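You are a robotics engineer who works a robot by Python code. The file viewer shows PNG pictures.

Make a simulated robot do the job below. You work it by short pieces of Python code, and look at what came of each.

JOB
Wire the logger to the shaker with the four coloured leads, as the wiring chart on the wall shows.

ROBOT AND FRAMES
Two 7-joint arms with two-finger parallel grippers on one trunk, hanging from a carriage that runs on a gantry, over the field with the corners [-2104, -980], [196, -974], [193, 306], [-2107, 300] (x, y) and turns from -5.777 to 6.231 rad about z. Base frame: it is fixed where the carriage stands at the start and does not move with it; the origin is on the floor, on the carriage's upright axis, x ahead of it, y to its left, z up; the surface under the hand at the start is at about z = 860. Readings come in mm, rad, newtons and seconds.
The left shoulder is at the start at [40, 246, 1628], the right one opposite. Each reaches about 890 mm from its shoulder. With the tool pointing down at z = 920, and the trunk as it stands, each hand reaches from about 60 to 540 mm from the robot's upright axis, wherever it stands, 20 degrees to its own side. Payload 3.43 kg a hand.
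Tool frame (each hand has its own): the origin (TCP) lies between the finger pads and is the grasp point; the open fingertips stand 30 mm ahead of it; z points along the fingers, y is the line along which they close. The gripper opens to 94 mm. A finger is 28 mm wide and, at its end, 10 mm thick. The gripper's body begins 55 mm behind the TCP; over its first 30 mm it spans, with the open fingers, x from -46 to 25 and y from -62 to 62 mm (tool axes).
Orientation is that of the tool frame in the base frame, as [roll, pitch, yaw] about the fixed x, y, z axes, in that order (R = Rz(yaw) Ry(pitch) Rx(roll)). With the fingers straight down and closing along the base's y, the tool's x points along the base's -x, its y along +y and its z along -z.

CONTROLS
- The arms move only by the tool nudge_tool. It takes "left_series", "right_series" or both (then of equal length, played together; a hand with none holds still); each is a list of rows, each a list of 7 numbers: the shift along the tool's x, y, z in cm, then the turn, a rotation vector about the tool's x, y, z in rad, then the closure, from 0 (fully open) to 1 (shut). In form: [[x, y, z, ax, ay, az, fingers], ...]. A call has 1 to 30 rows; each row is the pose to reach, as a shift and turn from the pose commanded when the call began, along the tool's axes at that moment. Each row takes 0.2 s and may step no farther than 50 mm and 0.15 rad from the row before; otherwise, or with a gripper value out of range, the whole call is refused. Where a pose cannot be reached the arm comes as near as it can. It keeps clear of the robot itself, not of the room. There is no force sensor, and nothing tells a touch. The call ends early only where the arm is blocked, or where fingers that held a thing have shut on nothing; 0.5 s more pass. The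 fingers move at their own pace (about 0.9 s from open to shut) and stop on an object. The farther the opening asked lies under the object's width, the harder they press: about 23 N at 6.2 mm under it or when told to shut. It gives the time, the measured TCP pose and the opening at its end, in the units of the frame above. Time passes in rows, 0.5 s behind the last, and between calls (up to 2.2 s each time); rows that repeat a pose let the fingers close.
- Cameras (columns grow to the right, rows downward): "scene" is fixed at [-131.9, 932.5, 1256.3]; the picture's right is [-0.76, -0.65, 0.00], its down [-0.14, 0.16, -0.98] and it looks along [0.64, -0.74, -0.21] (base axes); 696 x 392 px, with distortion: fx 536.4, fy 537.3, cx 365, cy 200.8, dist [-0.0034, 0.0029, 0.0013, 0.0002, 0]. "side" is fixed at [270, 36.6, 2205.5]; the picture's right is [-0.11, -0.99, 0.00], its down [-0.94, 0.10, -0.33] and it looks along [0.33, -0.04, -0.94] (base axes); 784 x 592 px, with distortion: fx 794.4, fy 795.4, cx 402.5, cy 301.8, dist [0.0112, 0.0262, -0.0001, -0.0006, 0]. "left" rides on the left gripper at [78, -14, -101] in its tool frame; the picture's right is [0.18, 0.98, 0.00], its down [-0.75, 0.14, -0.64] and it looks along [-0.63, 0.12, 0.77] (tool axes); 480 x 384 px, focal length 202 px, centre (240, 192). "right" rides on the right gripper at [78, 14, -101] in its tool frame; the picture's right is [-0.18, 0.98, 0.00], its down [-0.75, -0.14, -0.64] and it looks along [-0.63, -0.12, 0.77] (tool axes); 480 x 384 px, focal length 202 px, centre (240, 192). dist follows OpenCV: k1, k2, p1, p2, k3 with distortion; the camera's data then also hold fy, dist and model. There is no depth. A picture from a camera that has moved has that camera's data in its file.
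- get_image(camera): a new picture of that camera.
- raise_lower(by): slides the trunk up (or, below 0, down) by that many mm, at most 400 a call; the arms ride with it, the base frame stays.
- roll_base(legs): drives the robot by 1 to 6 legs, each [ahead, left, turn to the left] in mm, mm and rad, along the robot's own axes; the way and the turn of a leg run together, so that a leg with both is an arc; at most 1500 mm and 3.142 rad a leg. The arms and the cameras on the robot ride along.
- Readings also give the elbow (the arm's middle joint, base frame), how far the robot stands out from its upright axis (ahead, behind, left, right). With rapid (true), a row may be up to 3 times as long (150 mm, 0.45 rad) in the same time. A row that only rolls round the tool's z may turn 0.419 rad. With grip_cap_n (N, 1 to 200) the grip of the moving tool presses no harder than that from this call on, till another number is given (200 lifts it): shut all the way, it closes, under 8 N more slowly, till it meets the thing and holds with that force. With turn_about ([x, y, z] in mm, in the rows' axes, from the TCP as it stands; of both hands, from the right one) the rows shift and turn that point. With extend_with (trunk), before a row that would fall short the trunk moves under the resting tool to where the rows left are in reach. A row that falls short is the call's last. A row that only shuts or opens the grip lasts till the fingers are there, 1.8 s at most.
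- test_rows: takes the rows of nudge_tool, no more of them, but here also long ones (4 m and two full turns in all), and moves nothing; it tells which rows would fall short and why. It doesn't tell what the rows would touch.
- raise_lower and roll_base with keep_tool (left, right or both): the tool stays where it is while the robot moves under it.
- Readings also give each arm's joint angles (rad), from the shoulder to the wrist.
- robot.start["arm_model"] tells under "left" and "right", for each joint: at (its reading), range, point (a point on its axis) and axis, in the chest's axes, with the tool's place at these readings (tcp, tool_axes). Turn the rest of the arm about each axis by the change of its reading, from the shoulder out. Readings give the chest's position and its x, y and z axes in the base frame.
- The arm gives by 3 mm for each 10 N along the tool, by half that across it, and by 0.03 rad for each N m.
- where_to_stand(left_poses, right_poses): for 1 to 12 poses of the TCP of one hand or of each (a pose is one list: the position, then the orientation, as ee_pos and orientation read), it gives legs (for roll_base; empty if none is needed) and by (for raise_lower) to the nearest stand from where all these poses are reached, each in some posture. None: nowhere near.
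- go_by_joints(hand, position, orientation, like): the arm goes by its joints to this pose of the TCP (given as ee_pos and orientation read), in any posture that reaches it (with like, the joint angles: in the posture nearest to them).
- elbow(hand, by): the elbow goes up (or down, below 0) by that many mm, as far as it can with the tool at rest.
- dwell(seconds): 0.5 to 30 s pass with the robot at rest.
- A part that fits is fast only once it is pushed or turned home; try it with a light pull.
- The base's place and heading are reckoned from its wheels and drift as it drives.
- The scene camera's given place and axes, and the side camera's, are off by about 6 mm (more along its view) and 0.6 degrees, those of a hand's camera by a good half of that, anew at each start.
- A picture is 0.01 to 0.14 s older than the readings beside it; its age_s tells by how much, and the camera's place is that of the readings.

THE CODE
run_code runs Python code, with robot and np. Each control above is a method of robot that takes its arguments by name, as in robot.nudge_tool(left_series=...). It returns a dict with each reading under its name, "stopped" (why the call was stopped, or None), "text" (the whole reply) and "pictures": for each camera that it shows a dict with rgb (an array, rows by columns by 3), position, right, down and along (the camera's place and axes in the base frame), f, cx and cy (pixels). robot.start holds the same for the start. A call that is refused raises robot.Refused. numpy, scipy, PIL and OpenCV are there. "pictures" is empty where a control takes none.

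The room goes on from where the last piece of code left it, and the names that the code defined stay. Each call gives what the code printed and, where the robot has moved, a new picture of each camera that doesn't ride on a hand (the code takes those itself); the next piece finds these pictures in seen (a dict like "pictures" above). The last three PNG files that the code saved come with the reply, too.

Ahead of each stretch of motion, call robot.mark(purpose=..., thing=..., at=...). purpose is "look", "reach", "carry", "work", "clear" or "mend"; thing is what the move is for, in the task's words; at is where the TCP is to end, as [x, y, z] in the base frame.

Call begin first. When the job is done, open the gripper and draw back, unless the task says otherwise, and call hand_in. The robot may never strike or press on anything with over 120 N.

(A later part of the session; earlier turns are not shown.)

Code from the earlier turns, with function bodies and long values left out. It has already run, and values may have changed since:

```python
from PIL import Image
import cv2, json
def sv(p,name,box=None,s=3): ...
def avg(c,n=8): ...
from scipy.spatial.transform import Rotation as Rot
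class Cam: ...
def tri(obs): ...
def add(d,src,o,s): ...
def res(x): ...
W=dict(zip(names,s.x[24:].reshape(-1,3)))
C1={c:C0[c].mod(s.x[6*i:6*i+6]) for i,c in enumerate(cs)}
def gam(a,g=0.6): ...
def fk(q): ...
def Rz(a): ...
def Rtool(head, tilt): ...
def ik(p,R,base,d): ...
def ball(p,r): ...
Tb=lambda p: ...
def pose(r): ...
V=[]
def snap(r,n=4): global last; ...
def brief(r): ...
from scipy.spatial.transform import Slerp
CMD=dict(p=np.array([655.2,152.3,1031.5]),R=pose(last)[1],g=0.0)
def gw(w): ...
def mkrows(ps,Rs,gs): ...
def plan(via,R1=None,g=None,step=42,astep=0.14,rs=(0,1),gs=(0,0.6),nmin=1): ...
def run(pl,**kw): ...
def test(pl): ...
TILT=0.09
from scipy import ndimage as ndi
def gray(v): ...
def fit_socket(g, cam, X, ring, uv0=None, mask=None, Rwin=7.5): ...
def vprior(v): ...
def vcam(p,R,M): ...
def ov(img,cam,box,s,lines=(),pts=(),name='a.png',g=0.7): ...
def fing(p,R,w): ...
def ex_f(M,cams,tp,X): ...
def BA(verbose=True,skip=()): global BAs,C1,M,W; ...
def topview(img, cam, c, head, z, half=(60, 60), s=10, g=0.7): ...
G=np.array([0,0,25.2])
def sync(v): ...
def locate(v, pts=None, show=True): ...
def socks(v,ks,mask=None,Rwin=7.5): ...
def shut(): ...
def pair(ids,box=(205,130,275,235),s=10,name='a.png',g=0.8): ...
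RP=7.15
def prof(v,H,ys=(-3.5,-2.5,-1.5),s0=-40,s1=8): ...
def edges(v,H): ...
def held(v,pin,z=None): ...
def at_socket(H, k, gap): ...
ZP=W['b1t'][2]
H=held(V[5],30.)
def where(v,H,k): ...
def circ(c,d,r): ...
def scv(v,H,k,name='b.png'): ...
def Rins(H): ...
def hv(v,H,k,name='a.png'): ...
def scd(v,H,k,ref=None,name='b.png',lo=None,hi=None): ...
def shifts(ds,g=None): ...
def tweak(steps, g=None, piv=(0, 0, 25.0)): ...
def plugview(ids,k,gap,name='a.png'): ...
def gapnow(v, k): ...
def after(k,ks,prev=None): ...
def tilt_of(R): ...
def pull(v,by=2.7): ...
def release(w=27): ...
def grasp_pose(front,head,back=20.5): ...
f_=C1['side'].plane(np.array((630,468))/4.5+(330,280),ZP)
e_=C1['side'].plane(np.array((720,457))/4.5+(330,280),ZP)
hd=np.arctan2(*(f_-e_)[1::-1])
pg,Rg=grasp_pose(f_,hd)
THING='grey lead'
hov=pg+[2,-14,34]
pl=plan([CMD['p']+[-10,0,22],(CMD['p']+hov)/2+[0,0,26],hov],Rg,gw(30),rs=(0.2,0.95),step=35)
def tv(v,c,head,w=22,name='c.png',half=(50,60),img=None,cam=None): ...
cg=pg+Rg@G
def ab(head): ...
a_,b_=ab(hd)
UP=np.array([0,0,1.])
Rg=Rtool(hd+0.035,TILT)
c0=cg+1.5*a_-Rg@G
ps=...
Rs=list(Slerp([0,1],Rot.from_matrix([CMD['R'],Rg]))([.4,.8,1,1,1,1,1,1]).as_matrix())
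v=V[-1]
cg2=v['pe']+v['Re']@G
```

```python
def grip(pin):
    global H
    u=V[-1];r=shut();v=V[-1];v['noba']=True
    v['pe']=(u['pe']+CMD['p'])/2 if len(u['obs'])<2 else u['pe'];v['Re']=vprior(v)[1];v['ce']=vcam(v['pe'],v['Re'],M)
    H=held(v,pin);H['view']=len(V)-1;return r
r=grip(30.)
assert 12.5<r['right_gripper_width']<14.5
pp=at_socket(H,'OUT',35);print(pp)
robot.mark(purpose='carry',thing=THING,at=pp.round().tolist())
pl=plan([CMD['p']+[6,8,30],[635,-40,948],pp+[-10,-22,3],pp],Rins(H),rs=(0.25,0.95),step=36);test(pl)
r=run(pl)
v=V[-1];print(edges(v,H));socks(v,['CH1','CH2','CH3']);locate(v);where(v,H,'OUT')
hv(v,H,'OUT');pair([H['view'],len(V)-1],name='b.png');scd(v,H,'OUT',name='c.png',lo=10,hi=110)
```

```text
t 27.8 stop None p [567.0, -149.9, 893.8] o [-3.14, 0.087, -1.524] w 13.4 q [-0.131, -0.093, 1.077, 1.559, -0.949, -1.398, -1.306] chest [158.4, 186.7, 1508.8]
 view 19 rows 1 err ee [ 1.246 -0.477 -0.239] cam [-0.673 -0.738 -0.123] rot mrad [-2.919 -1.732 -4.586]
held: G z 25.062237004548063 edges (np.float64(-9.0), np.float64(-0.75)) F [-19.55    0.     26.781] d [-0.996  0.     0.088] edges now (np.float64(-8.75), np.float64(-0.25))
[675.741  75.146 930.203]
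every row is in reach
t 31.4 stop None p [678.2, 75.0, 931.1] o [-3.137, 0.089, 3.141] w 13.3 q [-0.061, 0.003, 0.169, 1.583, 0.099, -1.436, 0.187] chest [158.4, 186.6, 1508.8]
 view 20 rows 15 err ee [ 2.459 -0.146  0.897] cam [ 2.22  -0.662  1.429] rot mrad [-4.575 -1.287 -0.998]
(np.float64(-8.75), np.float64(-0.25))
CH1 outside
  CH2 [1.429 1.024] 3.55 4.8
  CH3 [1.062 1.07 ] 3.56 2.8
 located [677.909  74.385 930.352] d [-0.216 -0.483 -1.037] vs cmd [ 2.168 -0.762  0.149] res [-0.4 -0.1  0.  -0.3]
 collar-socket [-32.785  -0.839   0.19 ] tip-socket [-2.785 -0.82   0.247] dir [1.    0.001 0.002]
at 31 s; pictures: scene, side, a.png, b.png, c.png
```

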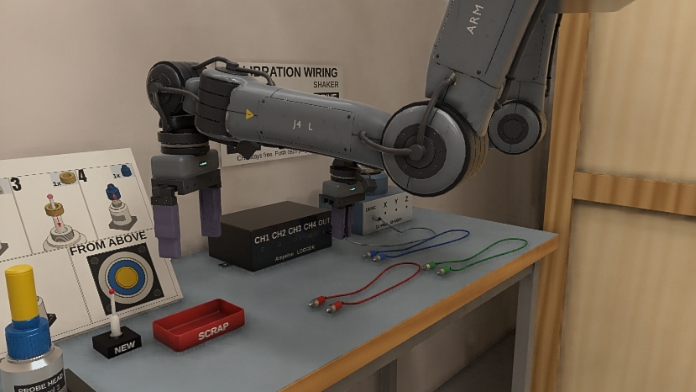

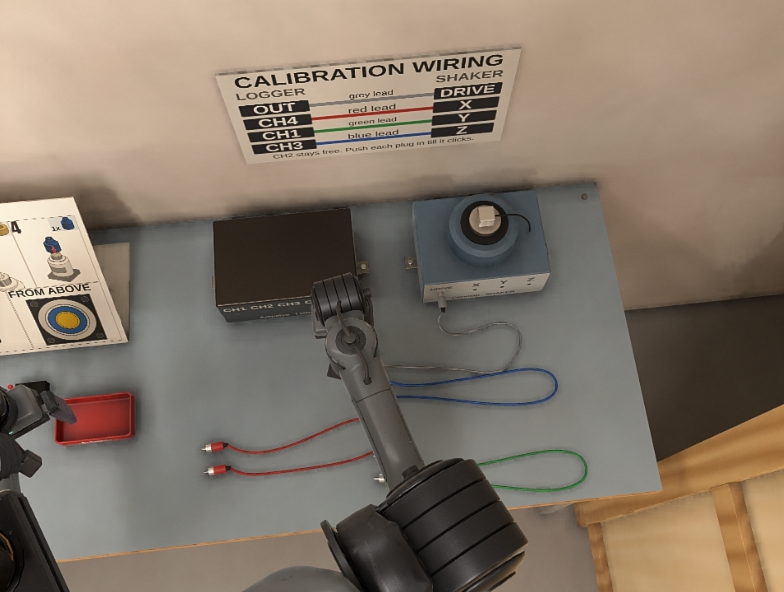

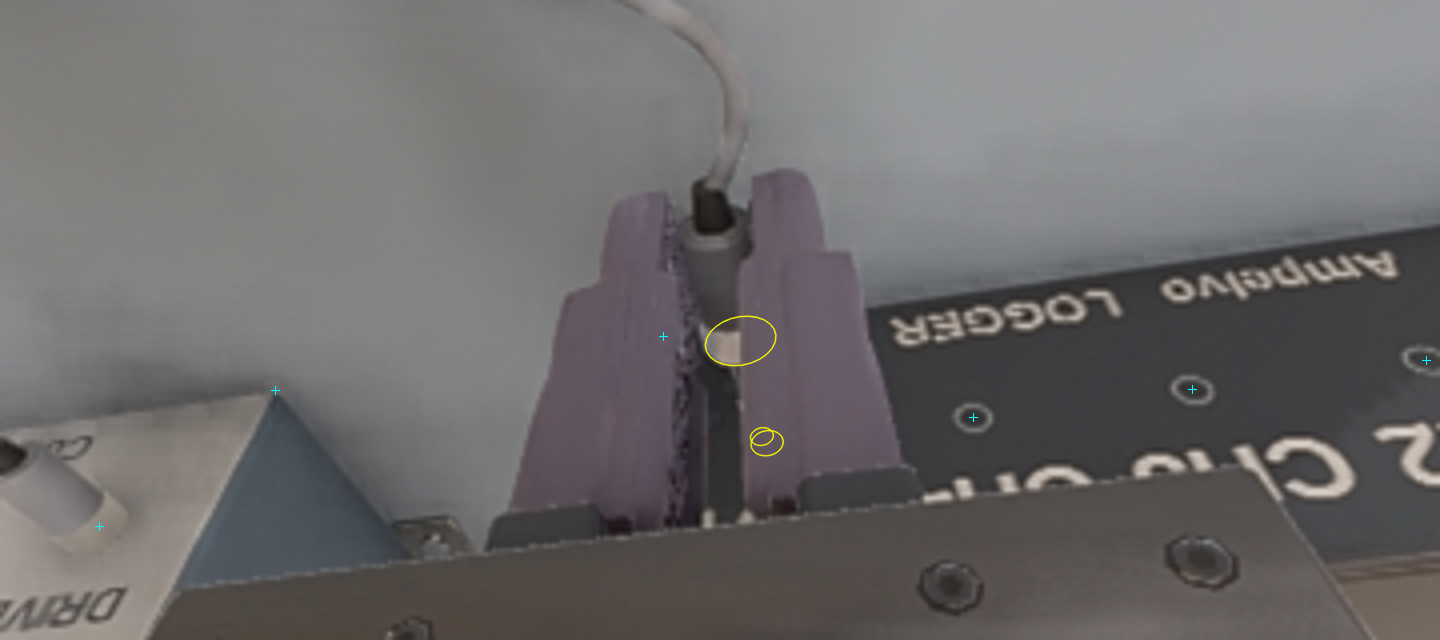

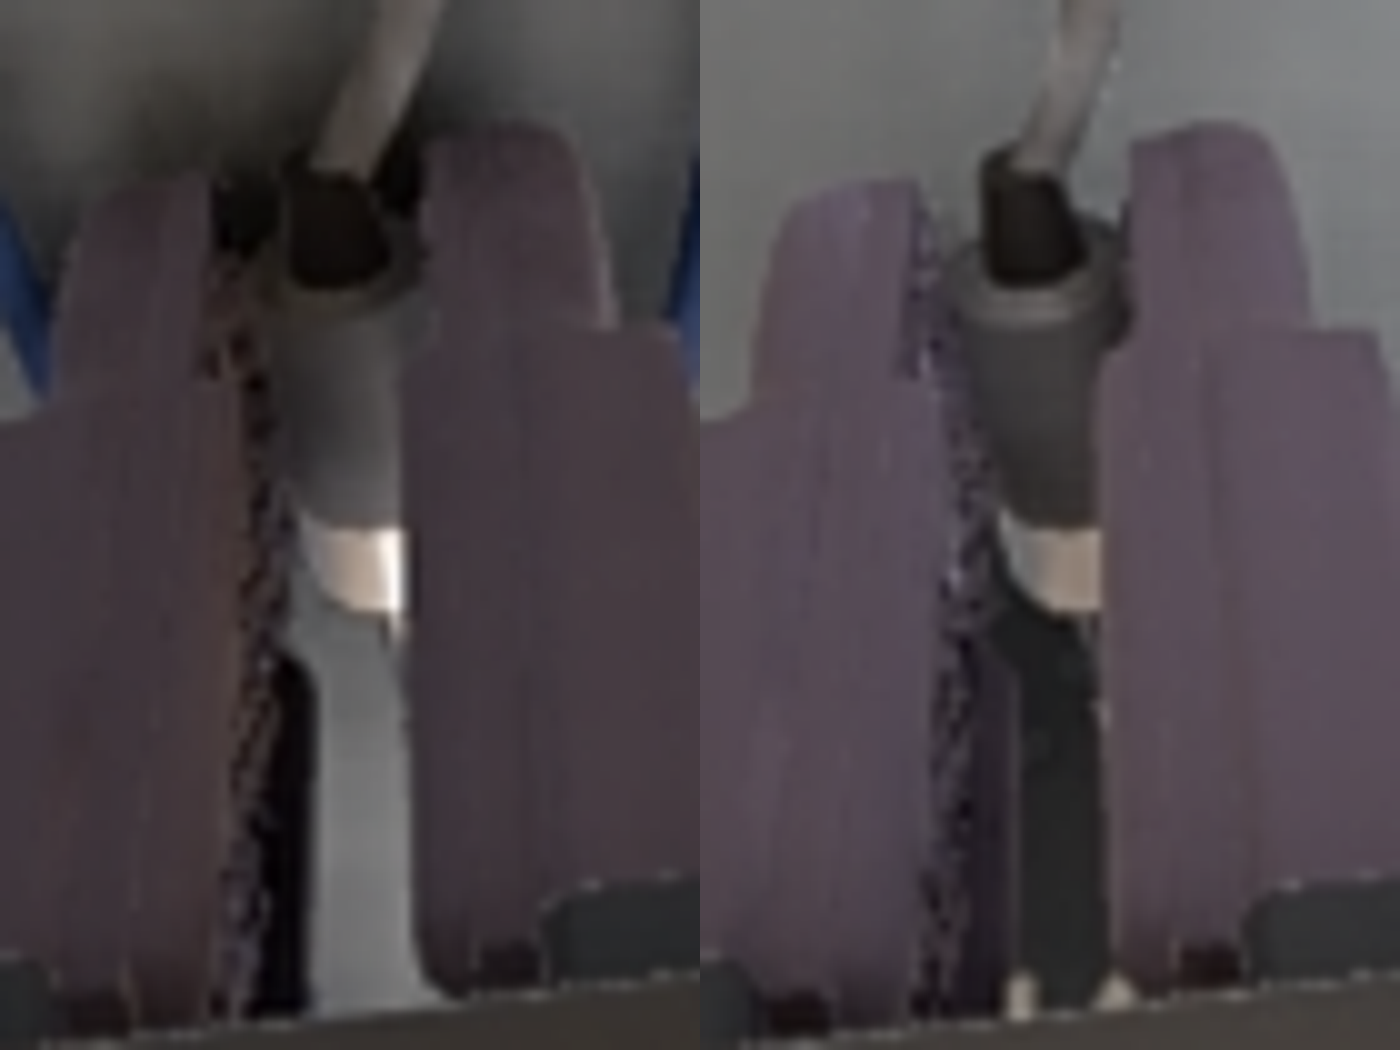

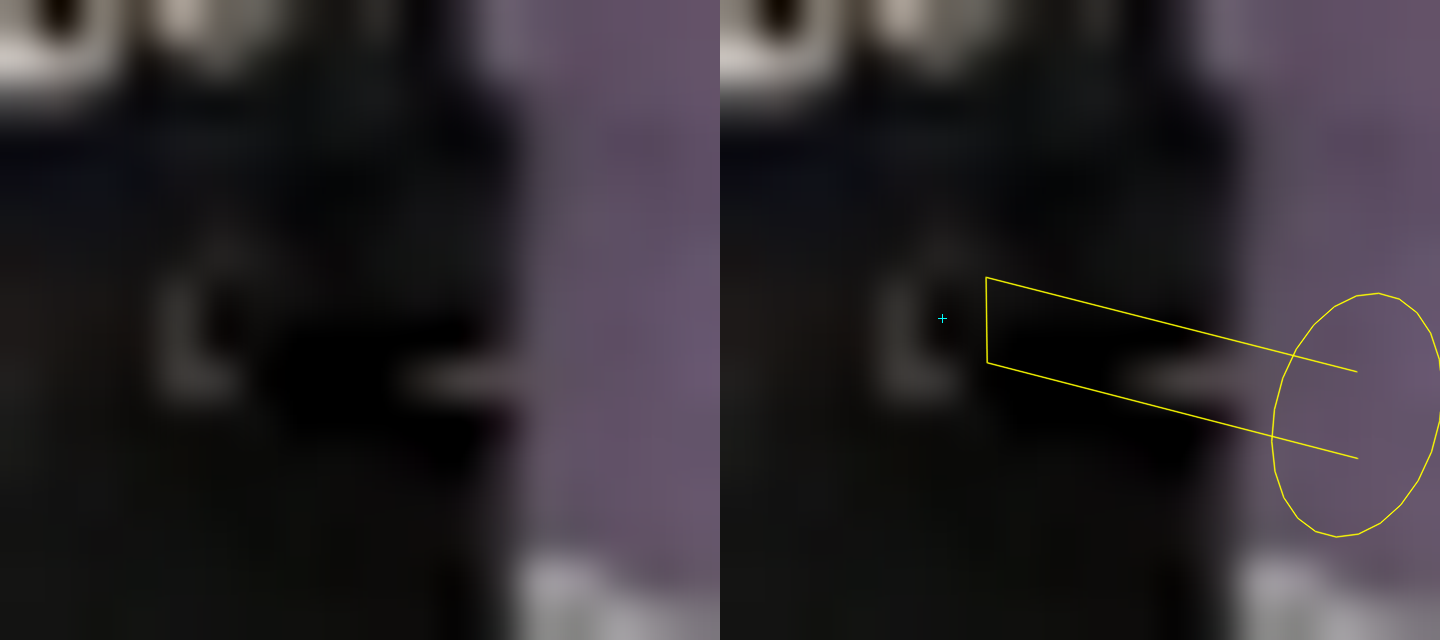

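```python
socks(v,['CH4']);add(v['obs'],dict(SBL=(276,390)),(60,100),4)
import time;t=time.time();BA(False);print(time.time()-t,W['b1t'])
F,d=where(v,H,'OUT');e=W['OUT']-(F+30*d)+[0,0,0.3];print(e)
CMD['p']=v['pe'].copy()
robot.mark(purpose='work',thing=THING,at=at_socket(H,'OUT',0).round().tolist())
r=tweak([(x,e[1],e[2],0) for x in (1.5,4,8,13,18)])
v=after('OUT',['CH4','CH3','CH2'])
```

```text
CH4 [0.782 1.162] 3.57 2.6
cost 65.08768125349476 317 M [  78.304   13.694 -101.333] [ 0.013  0.223 -0.117] [ 5.862  2.91  -6.44 ] +- [0.231 0.417 0.555] [1.57  1.203 0.881] drift [-0.487  0.889 -0.   ] fing [ 13.827  29.217  25.938 -65.801  38.87   21.365   1.189]
 v [0] [ 429.792 -248.771 1151.41 ] [-0.1   -0.003  0.003]
 v [1] [ 654.486  152.166 1151.465] [ 0.076 -0.03  -0.047]
 v [2] [ 655.201  152.713 1031.916] [-0.139  0.228  0.022]
 v [3] [ 617.175 -142.556  936.571] [0.518 0.373 0.282]
 v [4] [ 618.813 -138.614  894.055] [0.72  0.499 0.164]
 v [6] [680.551 -94.705 933.156] [-0.32  -0.453  0.535]
 v [7] [677.467 -94.364 930.991] [-0.215 -0.295 -0.038]
 v [8] [689.17  -95.488 930.624] [ 0.     0.243 -0.324]
 v [16] [712.343 -94.882 929.07 ] [-0.443 -0.255  0.001]
 v [20] [678.055  74.553 930.604] [-0.071 -0.314 -0.785]
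CH1 [732.461 259.601 905.61 ] [0.5 0.5 0.6]
CH2 [732.522 213.522 905.607] [0.5 0.5 0.6]
CH3 [732.592 167.434 905.612] [0.5 0.4 0.6]
CH4 [732.648 121.341 905.619] [0.4 0.4 0.6]
OUT [732.695  75.242 905.623] [0.4 0.3 0.6]
DRIVE [732.988 -95.076 905.51 ] [0.4 0.3 0.6]
X [ 733.078 -155.294  905.475] [0.4 0.3 0.6]
Y [ 733.159 -203.438  905.471] [0.4 0.4 0.6]
Z [ 733.24  -251.574  905.476] [0.4 0.5 0.6]
LBR [734.724  48.955 862.129] [0.5 0.4 0.7]
SBL [734.118 -65.142 862.213] [0.4 0.4 0.7]
3.486408233642578 [614.989  72.314 869.232]
 collar-socket [-32.772  -0.765   0.057] tip-socket [-2.772 -0.747  0.115] dir [1.    0.001 0.002]
[2.772 0.747 0.185]
t 32.7 stop None p [693.5, 75.4, 929.9] o [-3.14, 0.079, -3.139] w 13.4 q [-0.012, 0.009, 0.183, 1.532, 0.093, -1.443, 0.178] chest [158.2, 186.2, 1506.2]
 view 21 rows 5 err ee [-2.555  0.099 -0.889] cam [-4.387  1.562 -0.265] rot mrad [-1.598  8.71   2.46 ]
  CH4 [ 1.002 -0.031] 3.53 2.8
  CH3 [ 1.133 -0.081] 3.56 2.9
  CH2 [ 1.225 -0.18 ] 3.56 5.0
 located [692.766  75.395 930.111] d [ 0.114 -0.726 -0.166] vs cmd [-3.288  0.094 -0.678] res [-0.2 -0.2 -0.2 -0.1  0.   0.2]
 collar-socket [-18.291   0.157  -0.637] tip-socket [11.708  0.239 -0.857] dir [ 1.     0.003 -0.007]
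edges (np.float64(-9.0), np.float64(-0.25)) gap 19.05
at 33 s; pictures: scene, side, a.png
```

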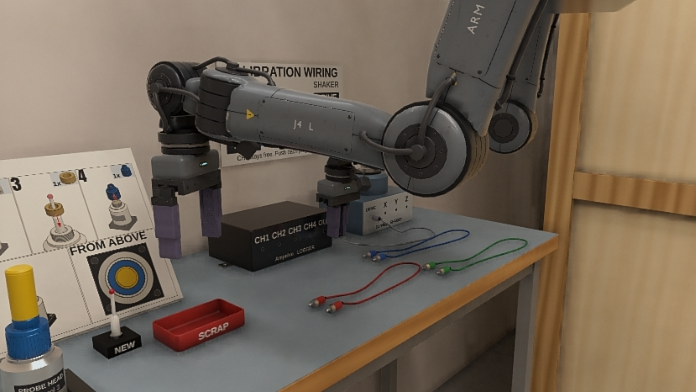

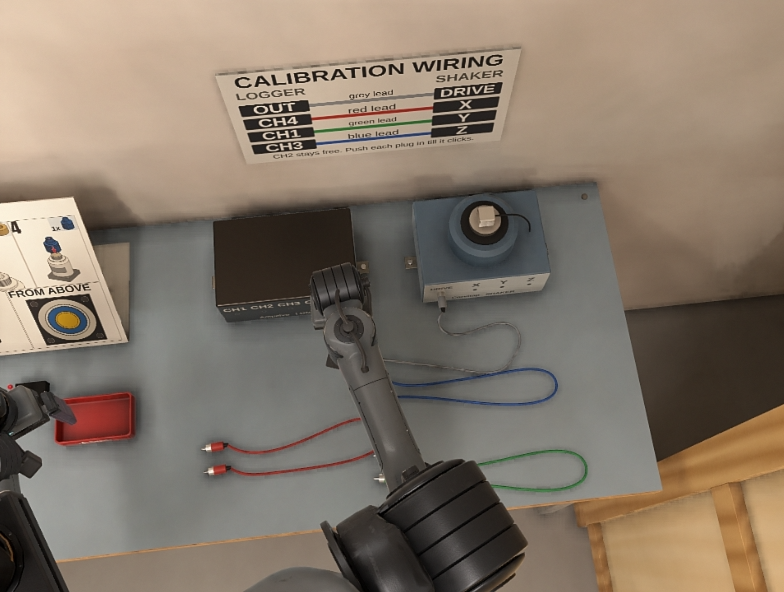

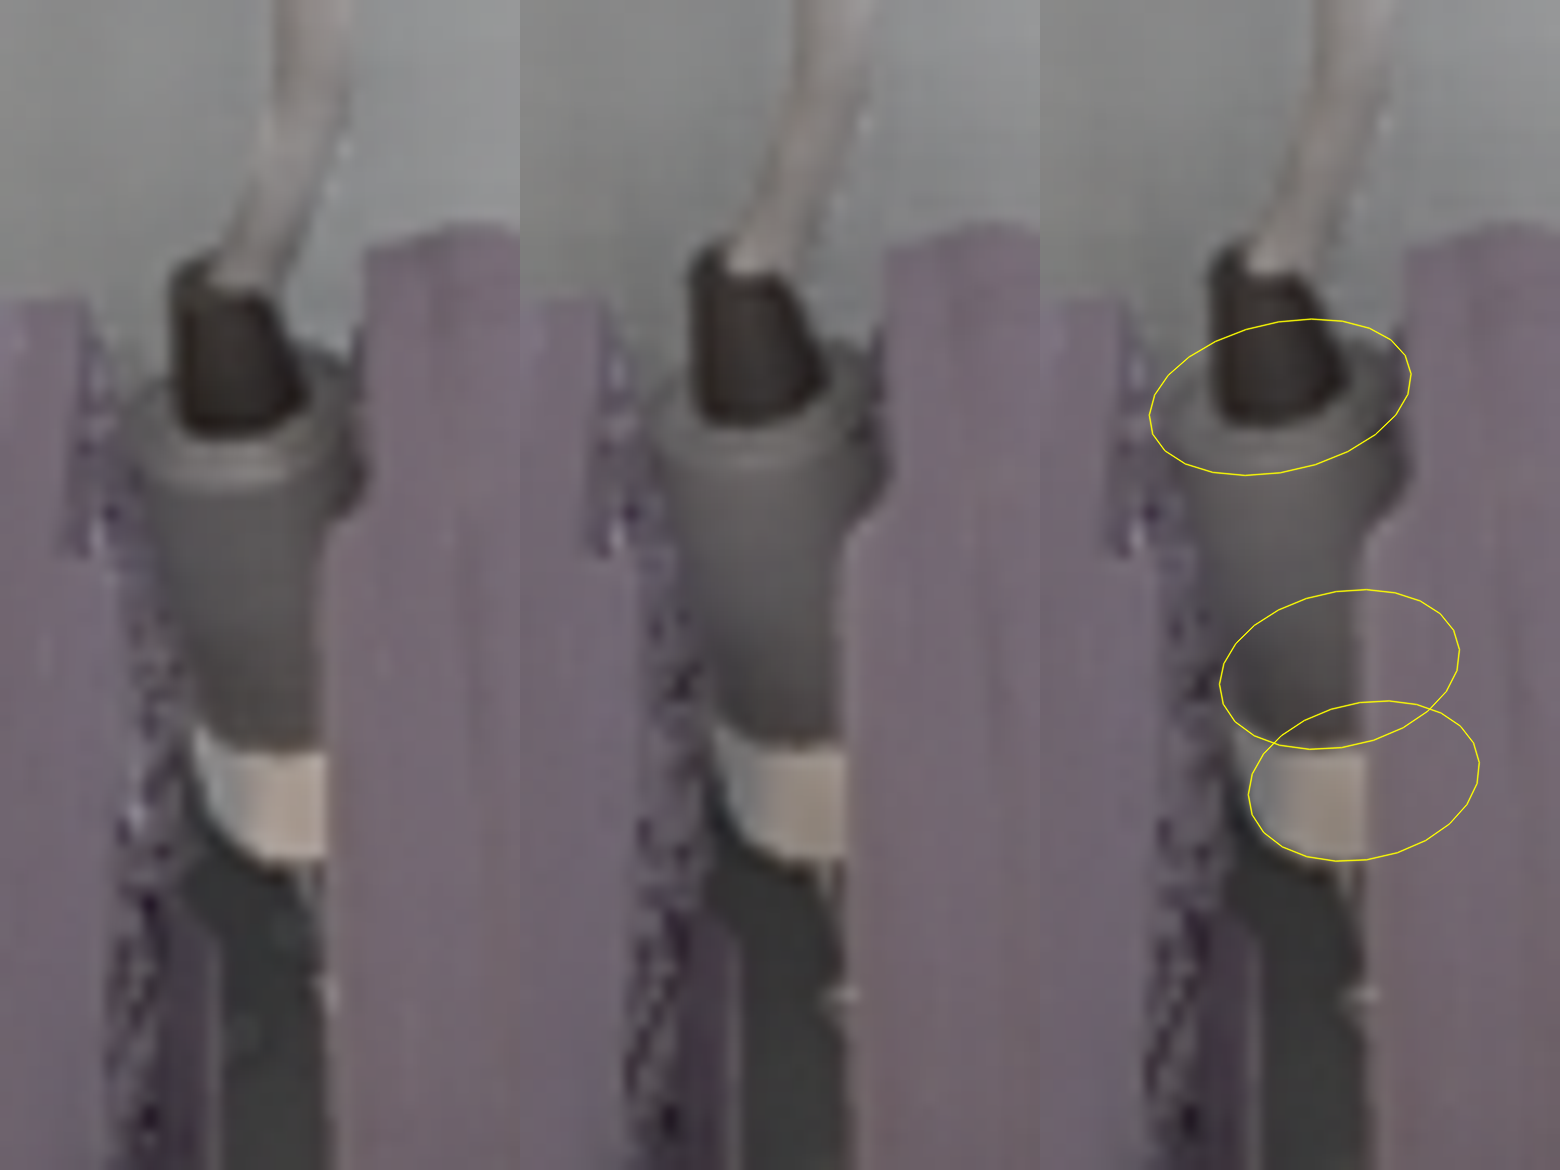

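```python
ZP=W['b1t'][2]
r=tweak([(3.5,0,2.5,0.015),(8,0,3.7,0.022),(13,0,4.6,0.027),(18,0,4.8,0.027),(22.5,0,4.8,0.027),(25,0,5,0.028),(27,0,5.5,0.032)])
v=after('OUT',['CH4','CH3'])
```

```text
t 34.3 stop None p [711.2, 74.7, 931.9] o [-3.138, 0.087, 3.141] w 13.4 q [0.042, 0.023, 0.192, 1.477, 0.087, -1.436, 0.175] chest [156.3, 186.7, 1508.0]
 view 22 rows 7 err ee [-11.059  -0.601  -4.306] cam [-11.583  -0.815  -4.862] rot mrad [-3.564 32.713 -0.963]
  CH4 [-1.262  0.245] 3.52 2.9
  CH3 [-1.421  0.26 ] 3.52 3.4
 located [710.76   75.474 931.751] d [-0.179  0.872  0.13 ] vs cmd [-11.499   0.174  -4.455] res [ 0.2 -0.1  0.2 -0. ]
 collar-socket [-0.134  0.131  1.146] tip-socket [29.866  0.116  1.124] dir [ 1.    -0.    -0.001]
edges (np.float64(-9.0), np.float64(-4.75)) gap 21.85
at 34 s; pictures: scene, side, a.png
```

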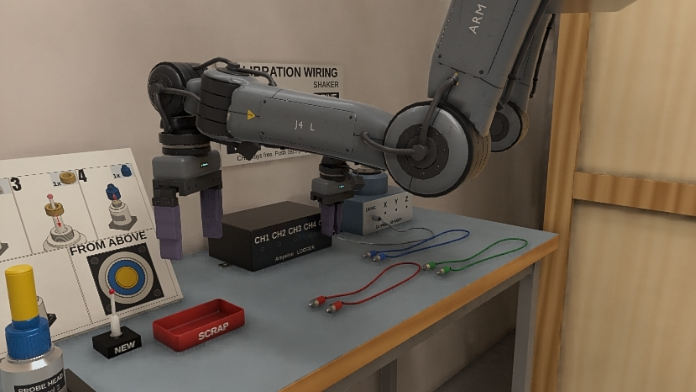

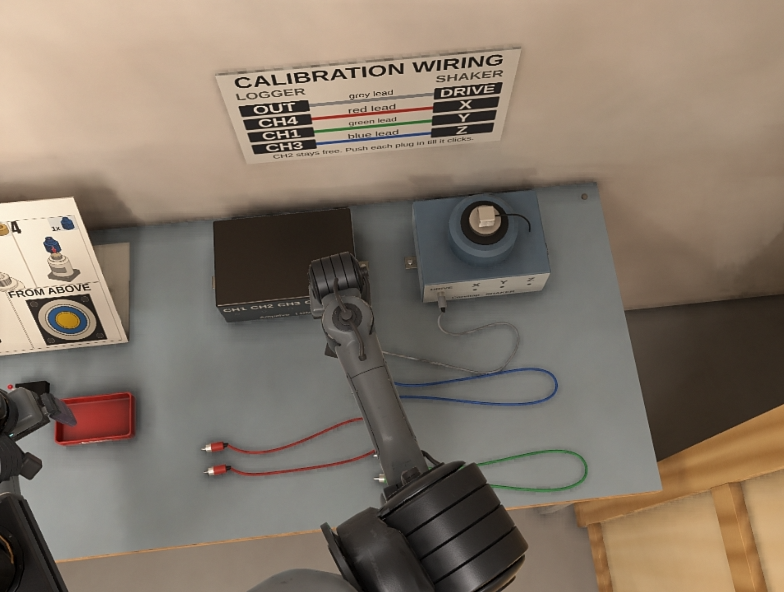

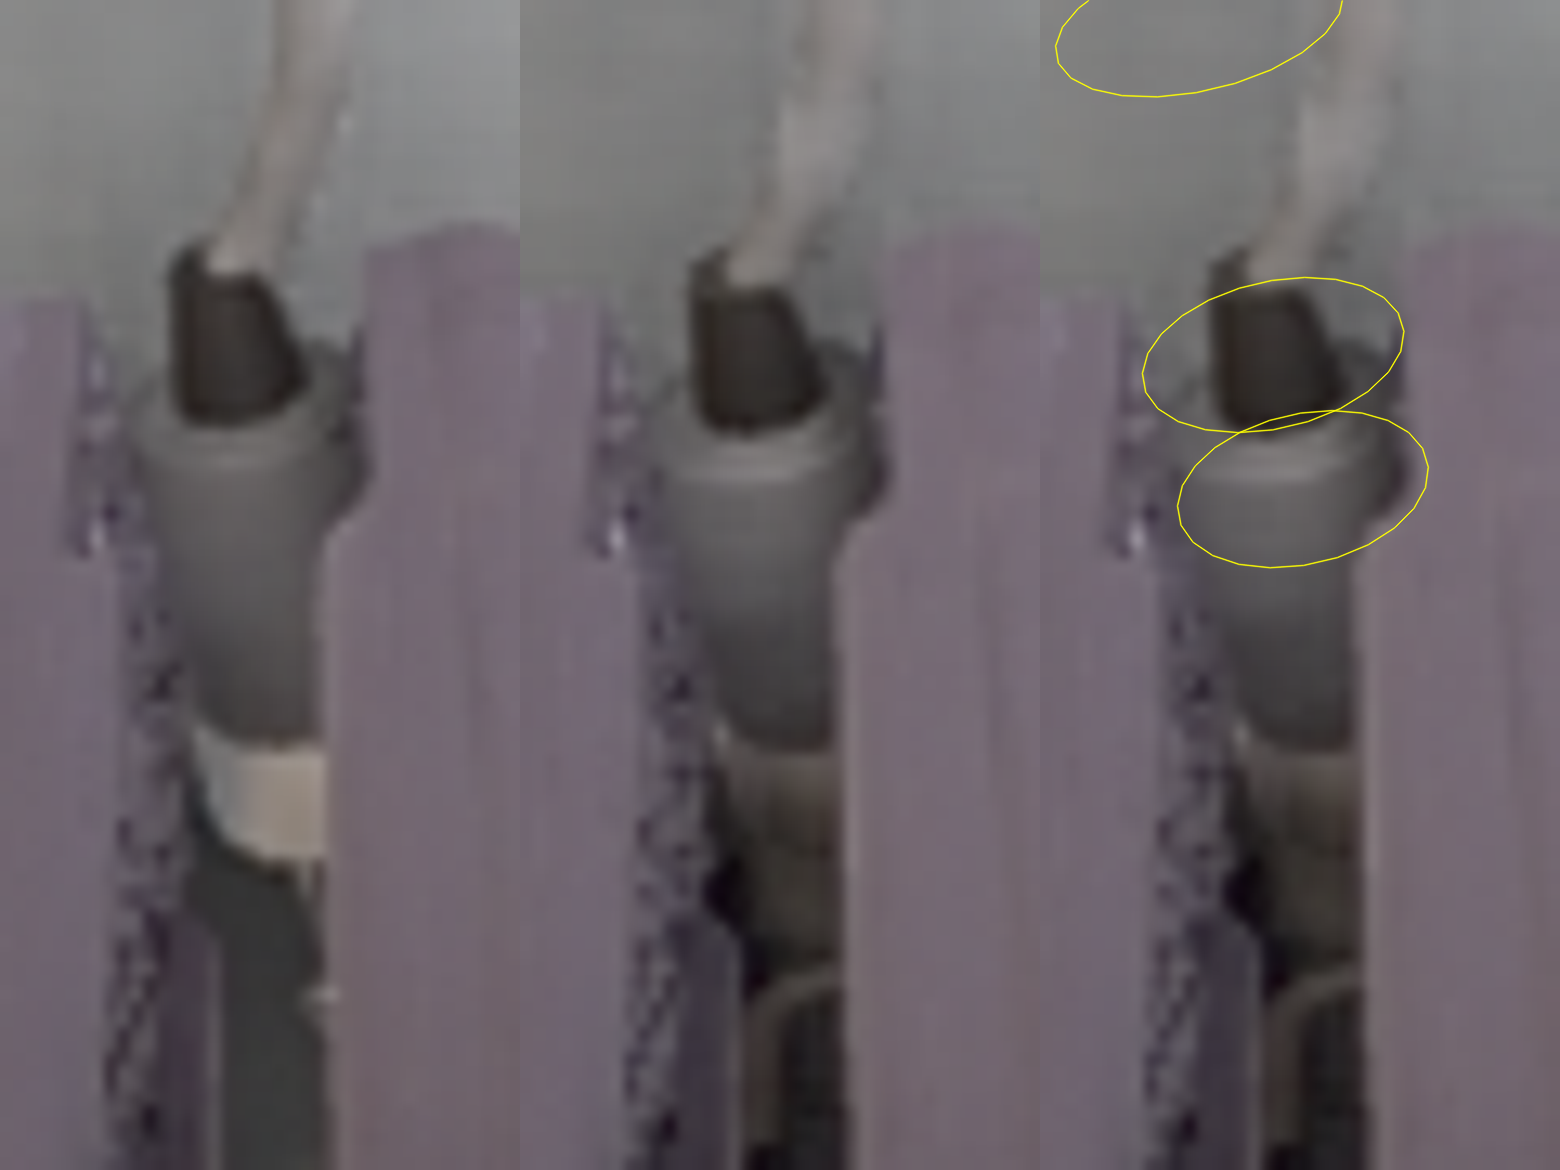

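```python
def gapnow(v,k,g0=None):
    if g0 is None: g0=max(0,W[k][0]-(v['pe']+v['Re']@H['F'])[0])
    ss=np.arange(-g0-9-7,-g0-9+4,0.1);o=[]
    for y in (-3.5,-2.5,-1.5):
        uv=v['ce'].proj(W[k]+ss[:,None]*[1,0,0]+[0,y,np.sqrt(RP**2-y*y)])-0.5
        o.append([ndi.map_coordinates(v['img']['f32'][...,c],[uv[:,1],uv[:,0]],order=1) for c in range(3)])
    g=np.linalg.norm(np.gradient(ndi.gaussian_filter1d(np.mean(o,0),5,axis=1),axis=1),axis=0);return round(-ss[np.argmax(g)]-8.75,2)
print(gapnow(v,'OUT'))
r=pull(v)
v=after('OUT',['CH4','CH3'])
sv(v['img'],'b.png',None,3)
sv(gam(avg('scene')['f32'],.8),'c.png',(295,205,545,325),6)
```

```text
-0.72
t 35.2 stop None p [711.0, 74.6, 931.8] o [3.141, 0.091, -3.141] w 13.3 q [0.028, 0.016, 0.195, 1.489, 0.086, -1.431, 0.173] chest [159.4, 187.0, 1507.6]
 view 23 rows 3 err ee [ 2.772 -0.783  1.249] cam [2.544 0.029 0.984] rot mrad [  0.594 -10.797   0.643]
  CH4 [-0.397  0.316] 3.53 3.0
  CH3 [-0.454  0.276] 3.55 3.2
 located [710.727  75.324 931.632] d [-0.18   0.288 -0.051] vs cmd [ 2.499 -0.059  1.081] res [ 0.1 -0.2  0.1  0.1]
 collar-socket [-0.059  0.126  1.121] tip-socket [29.941  0.18   1.228] dir [1.    0.002 0.004]
edges (np.float64(-9.0), np.float64(-4.75)) gap -0.69
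at 35 s; pictures: scene, side, a.png, b.png, c.png
```

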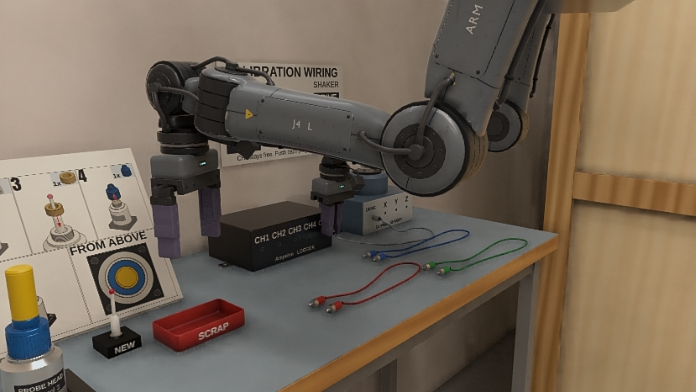

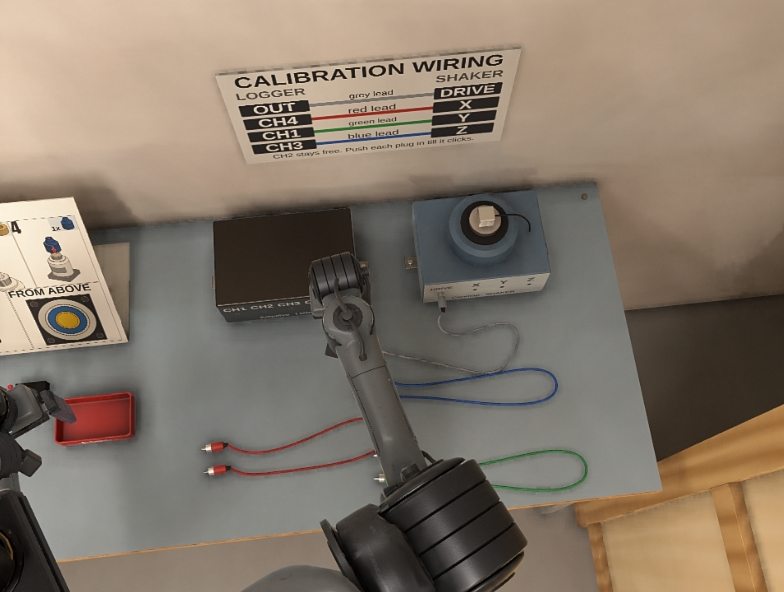

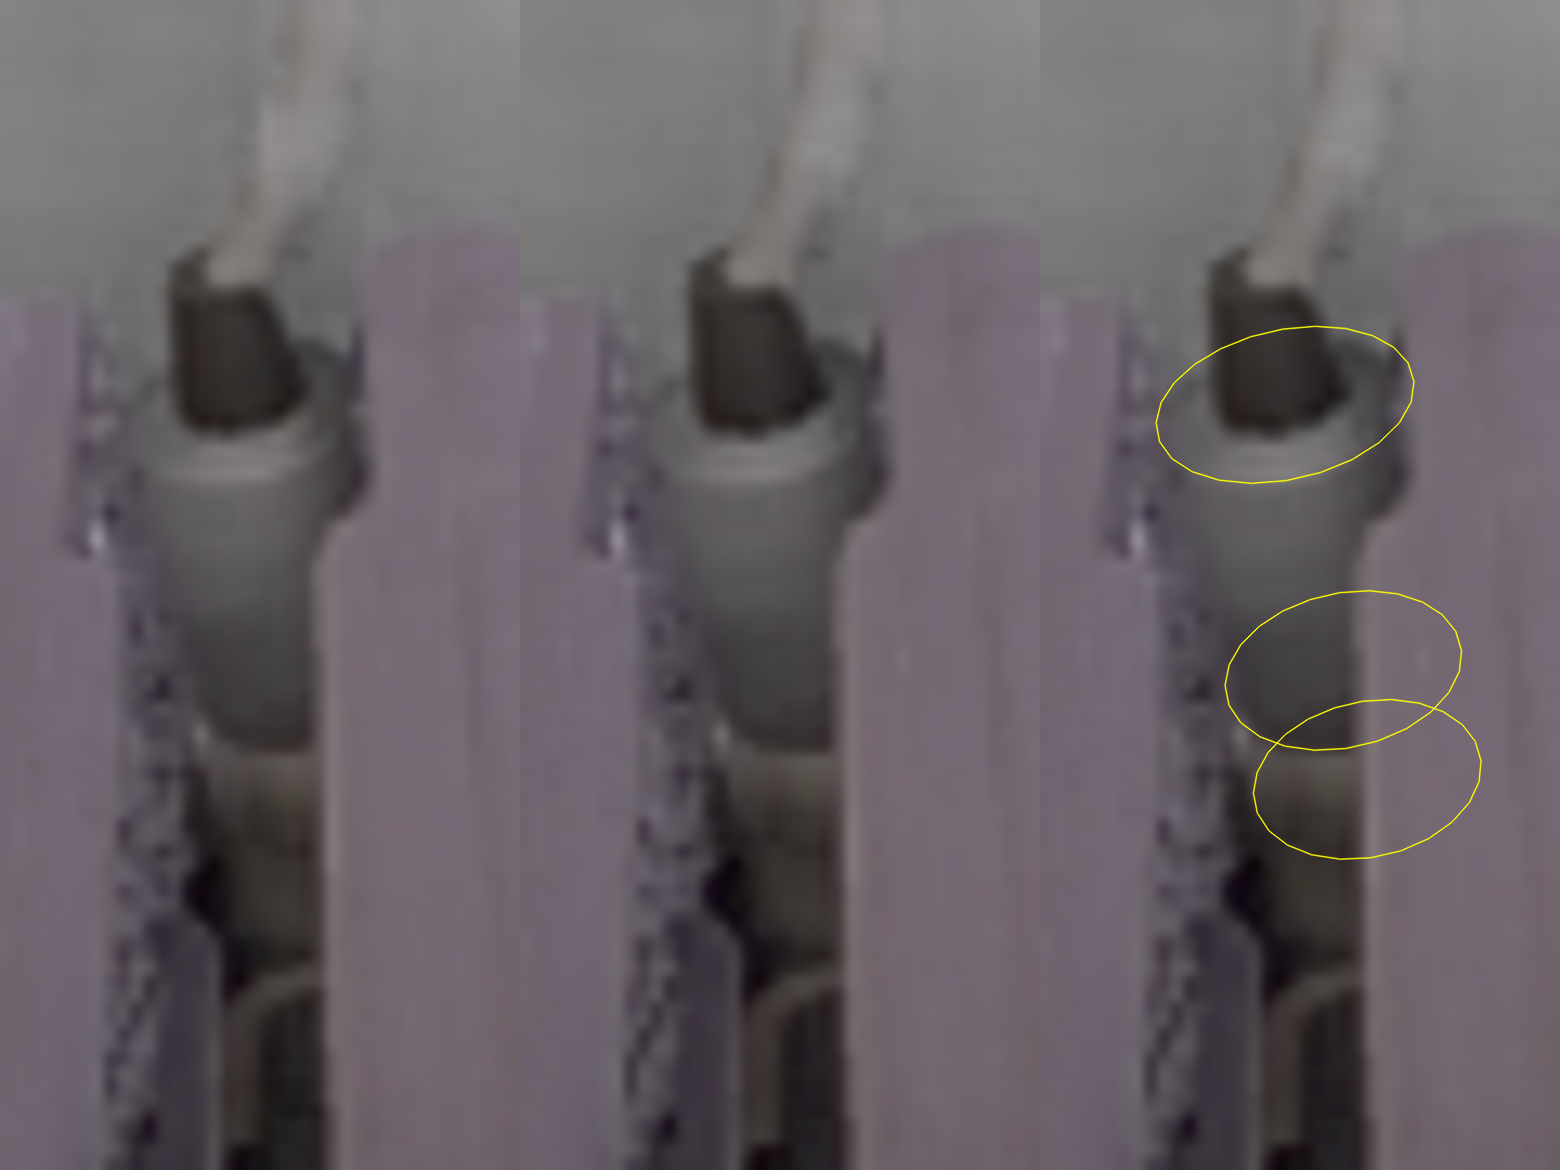

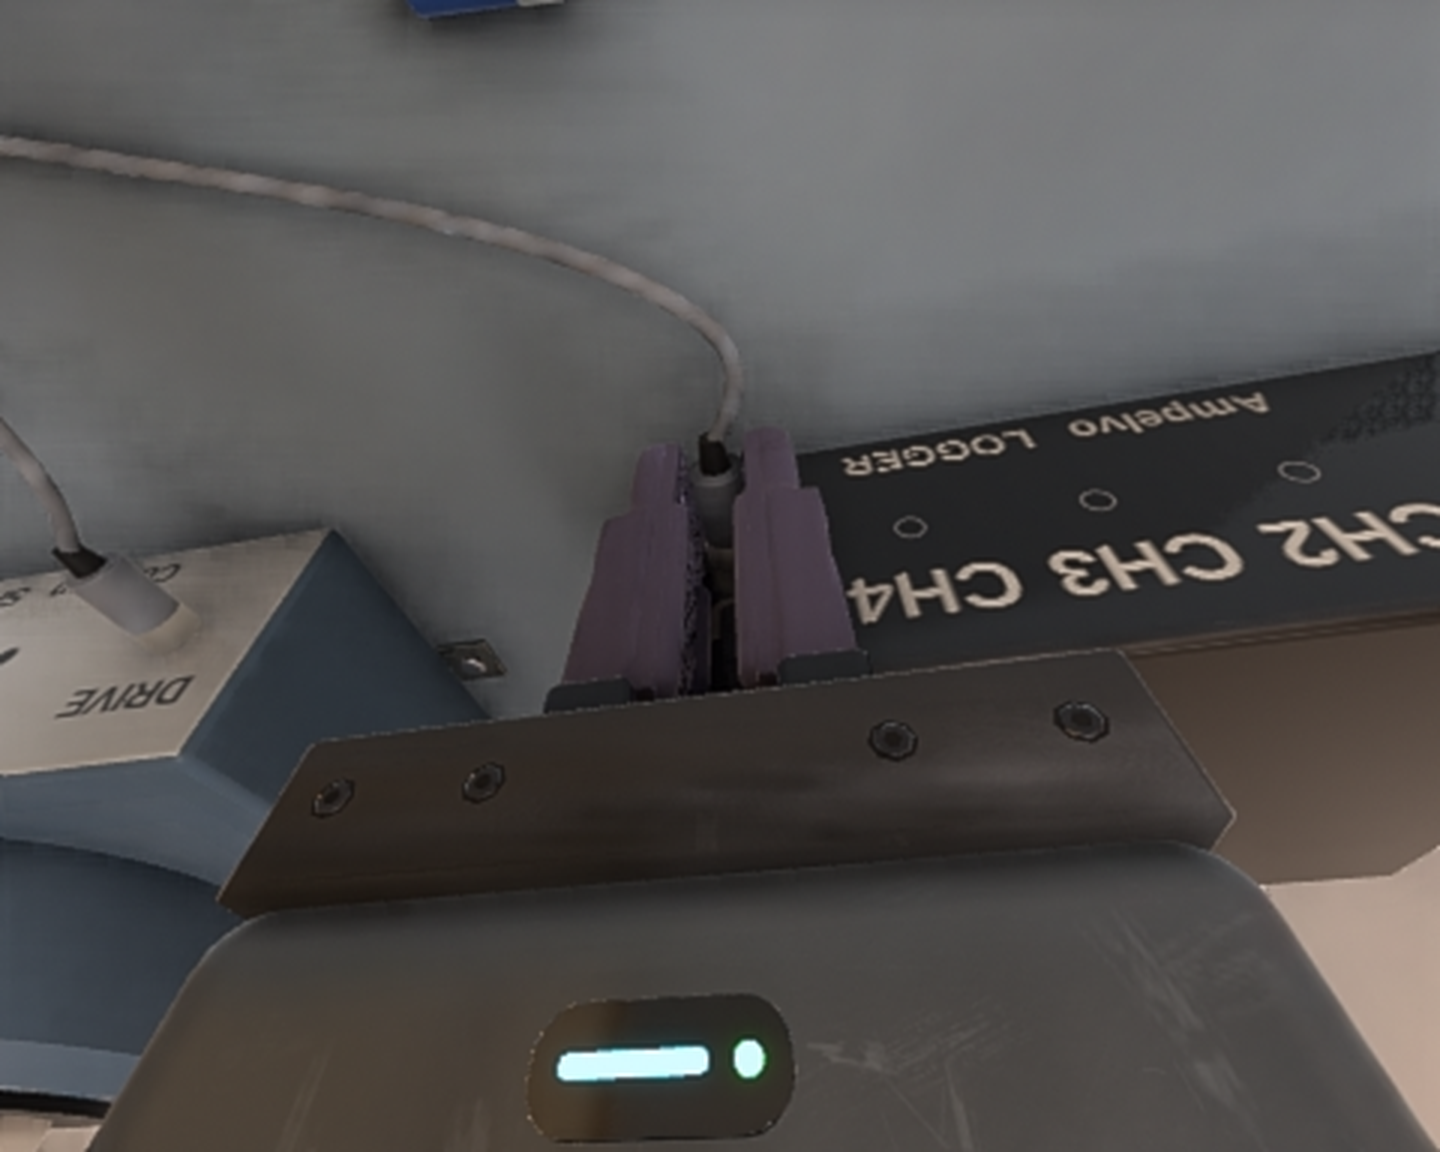

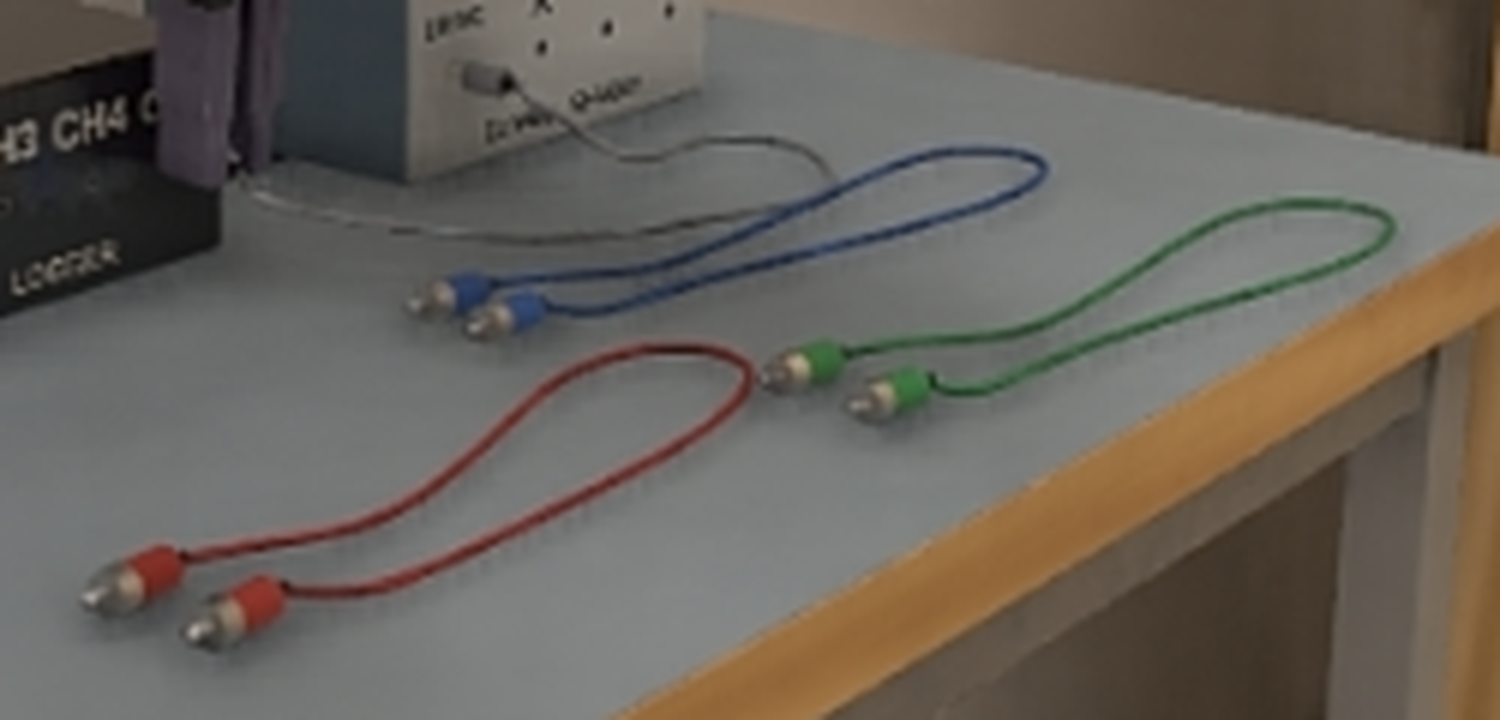

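```python
def go_hover(front,head,k,ks,thing,via=None):
    global THING,pg,Rg,cg,hd
    hd=head;pg,Rg=grasp_pose(np.array(front,float),hd);cg=pg+Rg@G
    r=release();v=after(k,ks);v['noba']=False
    CMD['p']=v['pe'].copy();THING=thing
    robot.mark(purpose='reach',thing=THING,at=pg.round().tolist())
    hov=pg+[0,0,36]-4*ab(hd)[0]
    pl=plan([CMD['p']+[-10,0,22]]+([(CMD['p']+hov)/2+[0,0,26]] if via is None else via)+[hov],Rg,gw(30),rs=(0.2,0.95),step=38)
    t=test(pl);assert 'every row' in t['text']
    r=run(pl);v=V[-1];sv(v['img'],'b.png',None,2.5);locate(v);tv(v,cg,hd,21,half=(50,50));return v
v=go_hover((614.4,62.8),1.507,'OUT',['CH4','CH3','CH2'],'blue lead')
```

```text
t 36.0 stop None p [708.7, 75.5, 930.7] o [3.141, 0.082, -3.139] w 27.1 q [0.03, 0.014, 0.201, 1.485, 0.082, -1.44, 0.169] chest [158.5, 186.1, 1508.4]
 view 24 rows 1 err ee [0.472 0.117 0.149] cam [ 0.125  0.201 -0.097] rot mrad [ 0.593 -1.796  2.641]
  CH4 [ 1.222 -0.029] 3.55 3.0
  CH3 [ 1.341 -0.151] 3.58 3.0
  CH2 [ 1.497 -0.235] 3.57 5.2
 located [708.588  74.69  930.347] d [ 0.113 -0.824 -0.186] vs cmd [ 0.36  -0.692 -0.203] res [-0.3 -0.3 -0.1  0.1  0.   0.3]
 collar-socket [-2.455 -0.496 -0.388] tip-socket [27.545 -0.437 -0.589] dir [ 1.     0.002 -0.007]
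edges (np.float64(-9.25), np.float64(-2.25)) gap -0.2
every row is in reach
t 39.1 stop None p [611.4, 35.4, 930.1] o [-3.14, 0.091, -1.638] w 30.4 q [-0.148, -0.133, 0.538, 1.705, -0.738, -1.489, -0.864] chest [158.5, 186.1, 1508.4]
 view 25 rows 13 err ee [-1.294 -0.69  -0.23 ] cam [-2.704  1.644  0.535] rot mrad [ 0.894 -1.648 -3.551]
 located [610.712  36.561 930.481] d [0. 0. 0.] vs cmd [-1.981  0.471  0.151] res []
at 39 s; pictures: scene, side, a.png, b.png, c.png
```

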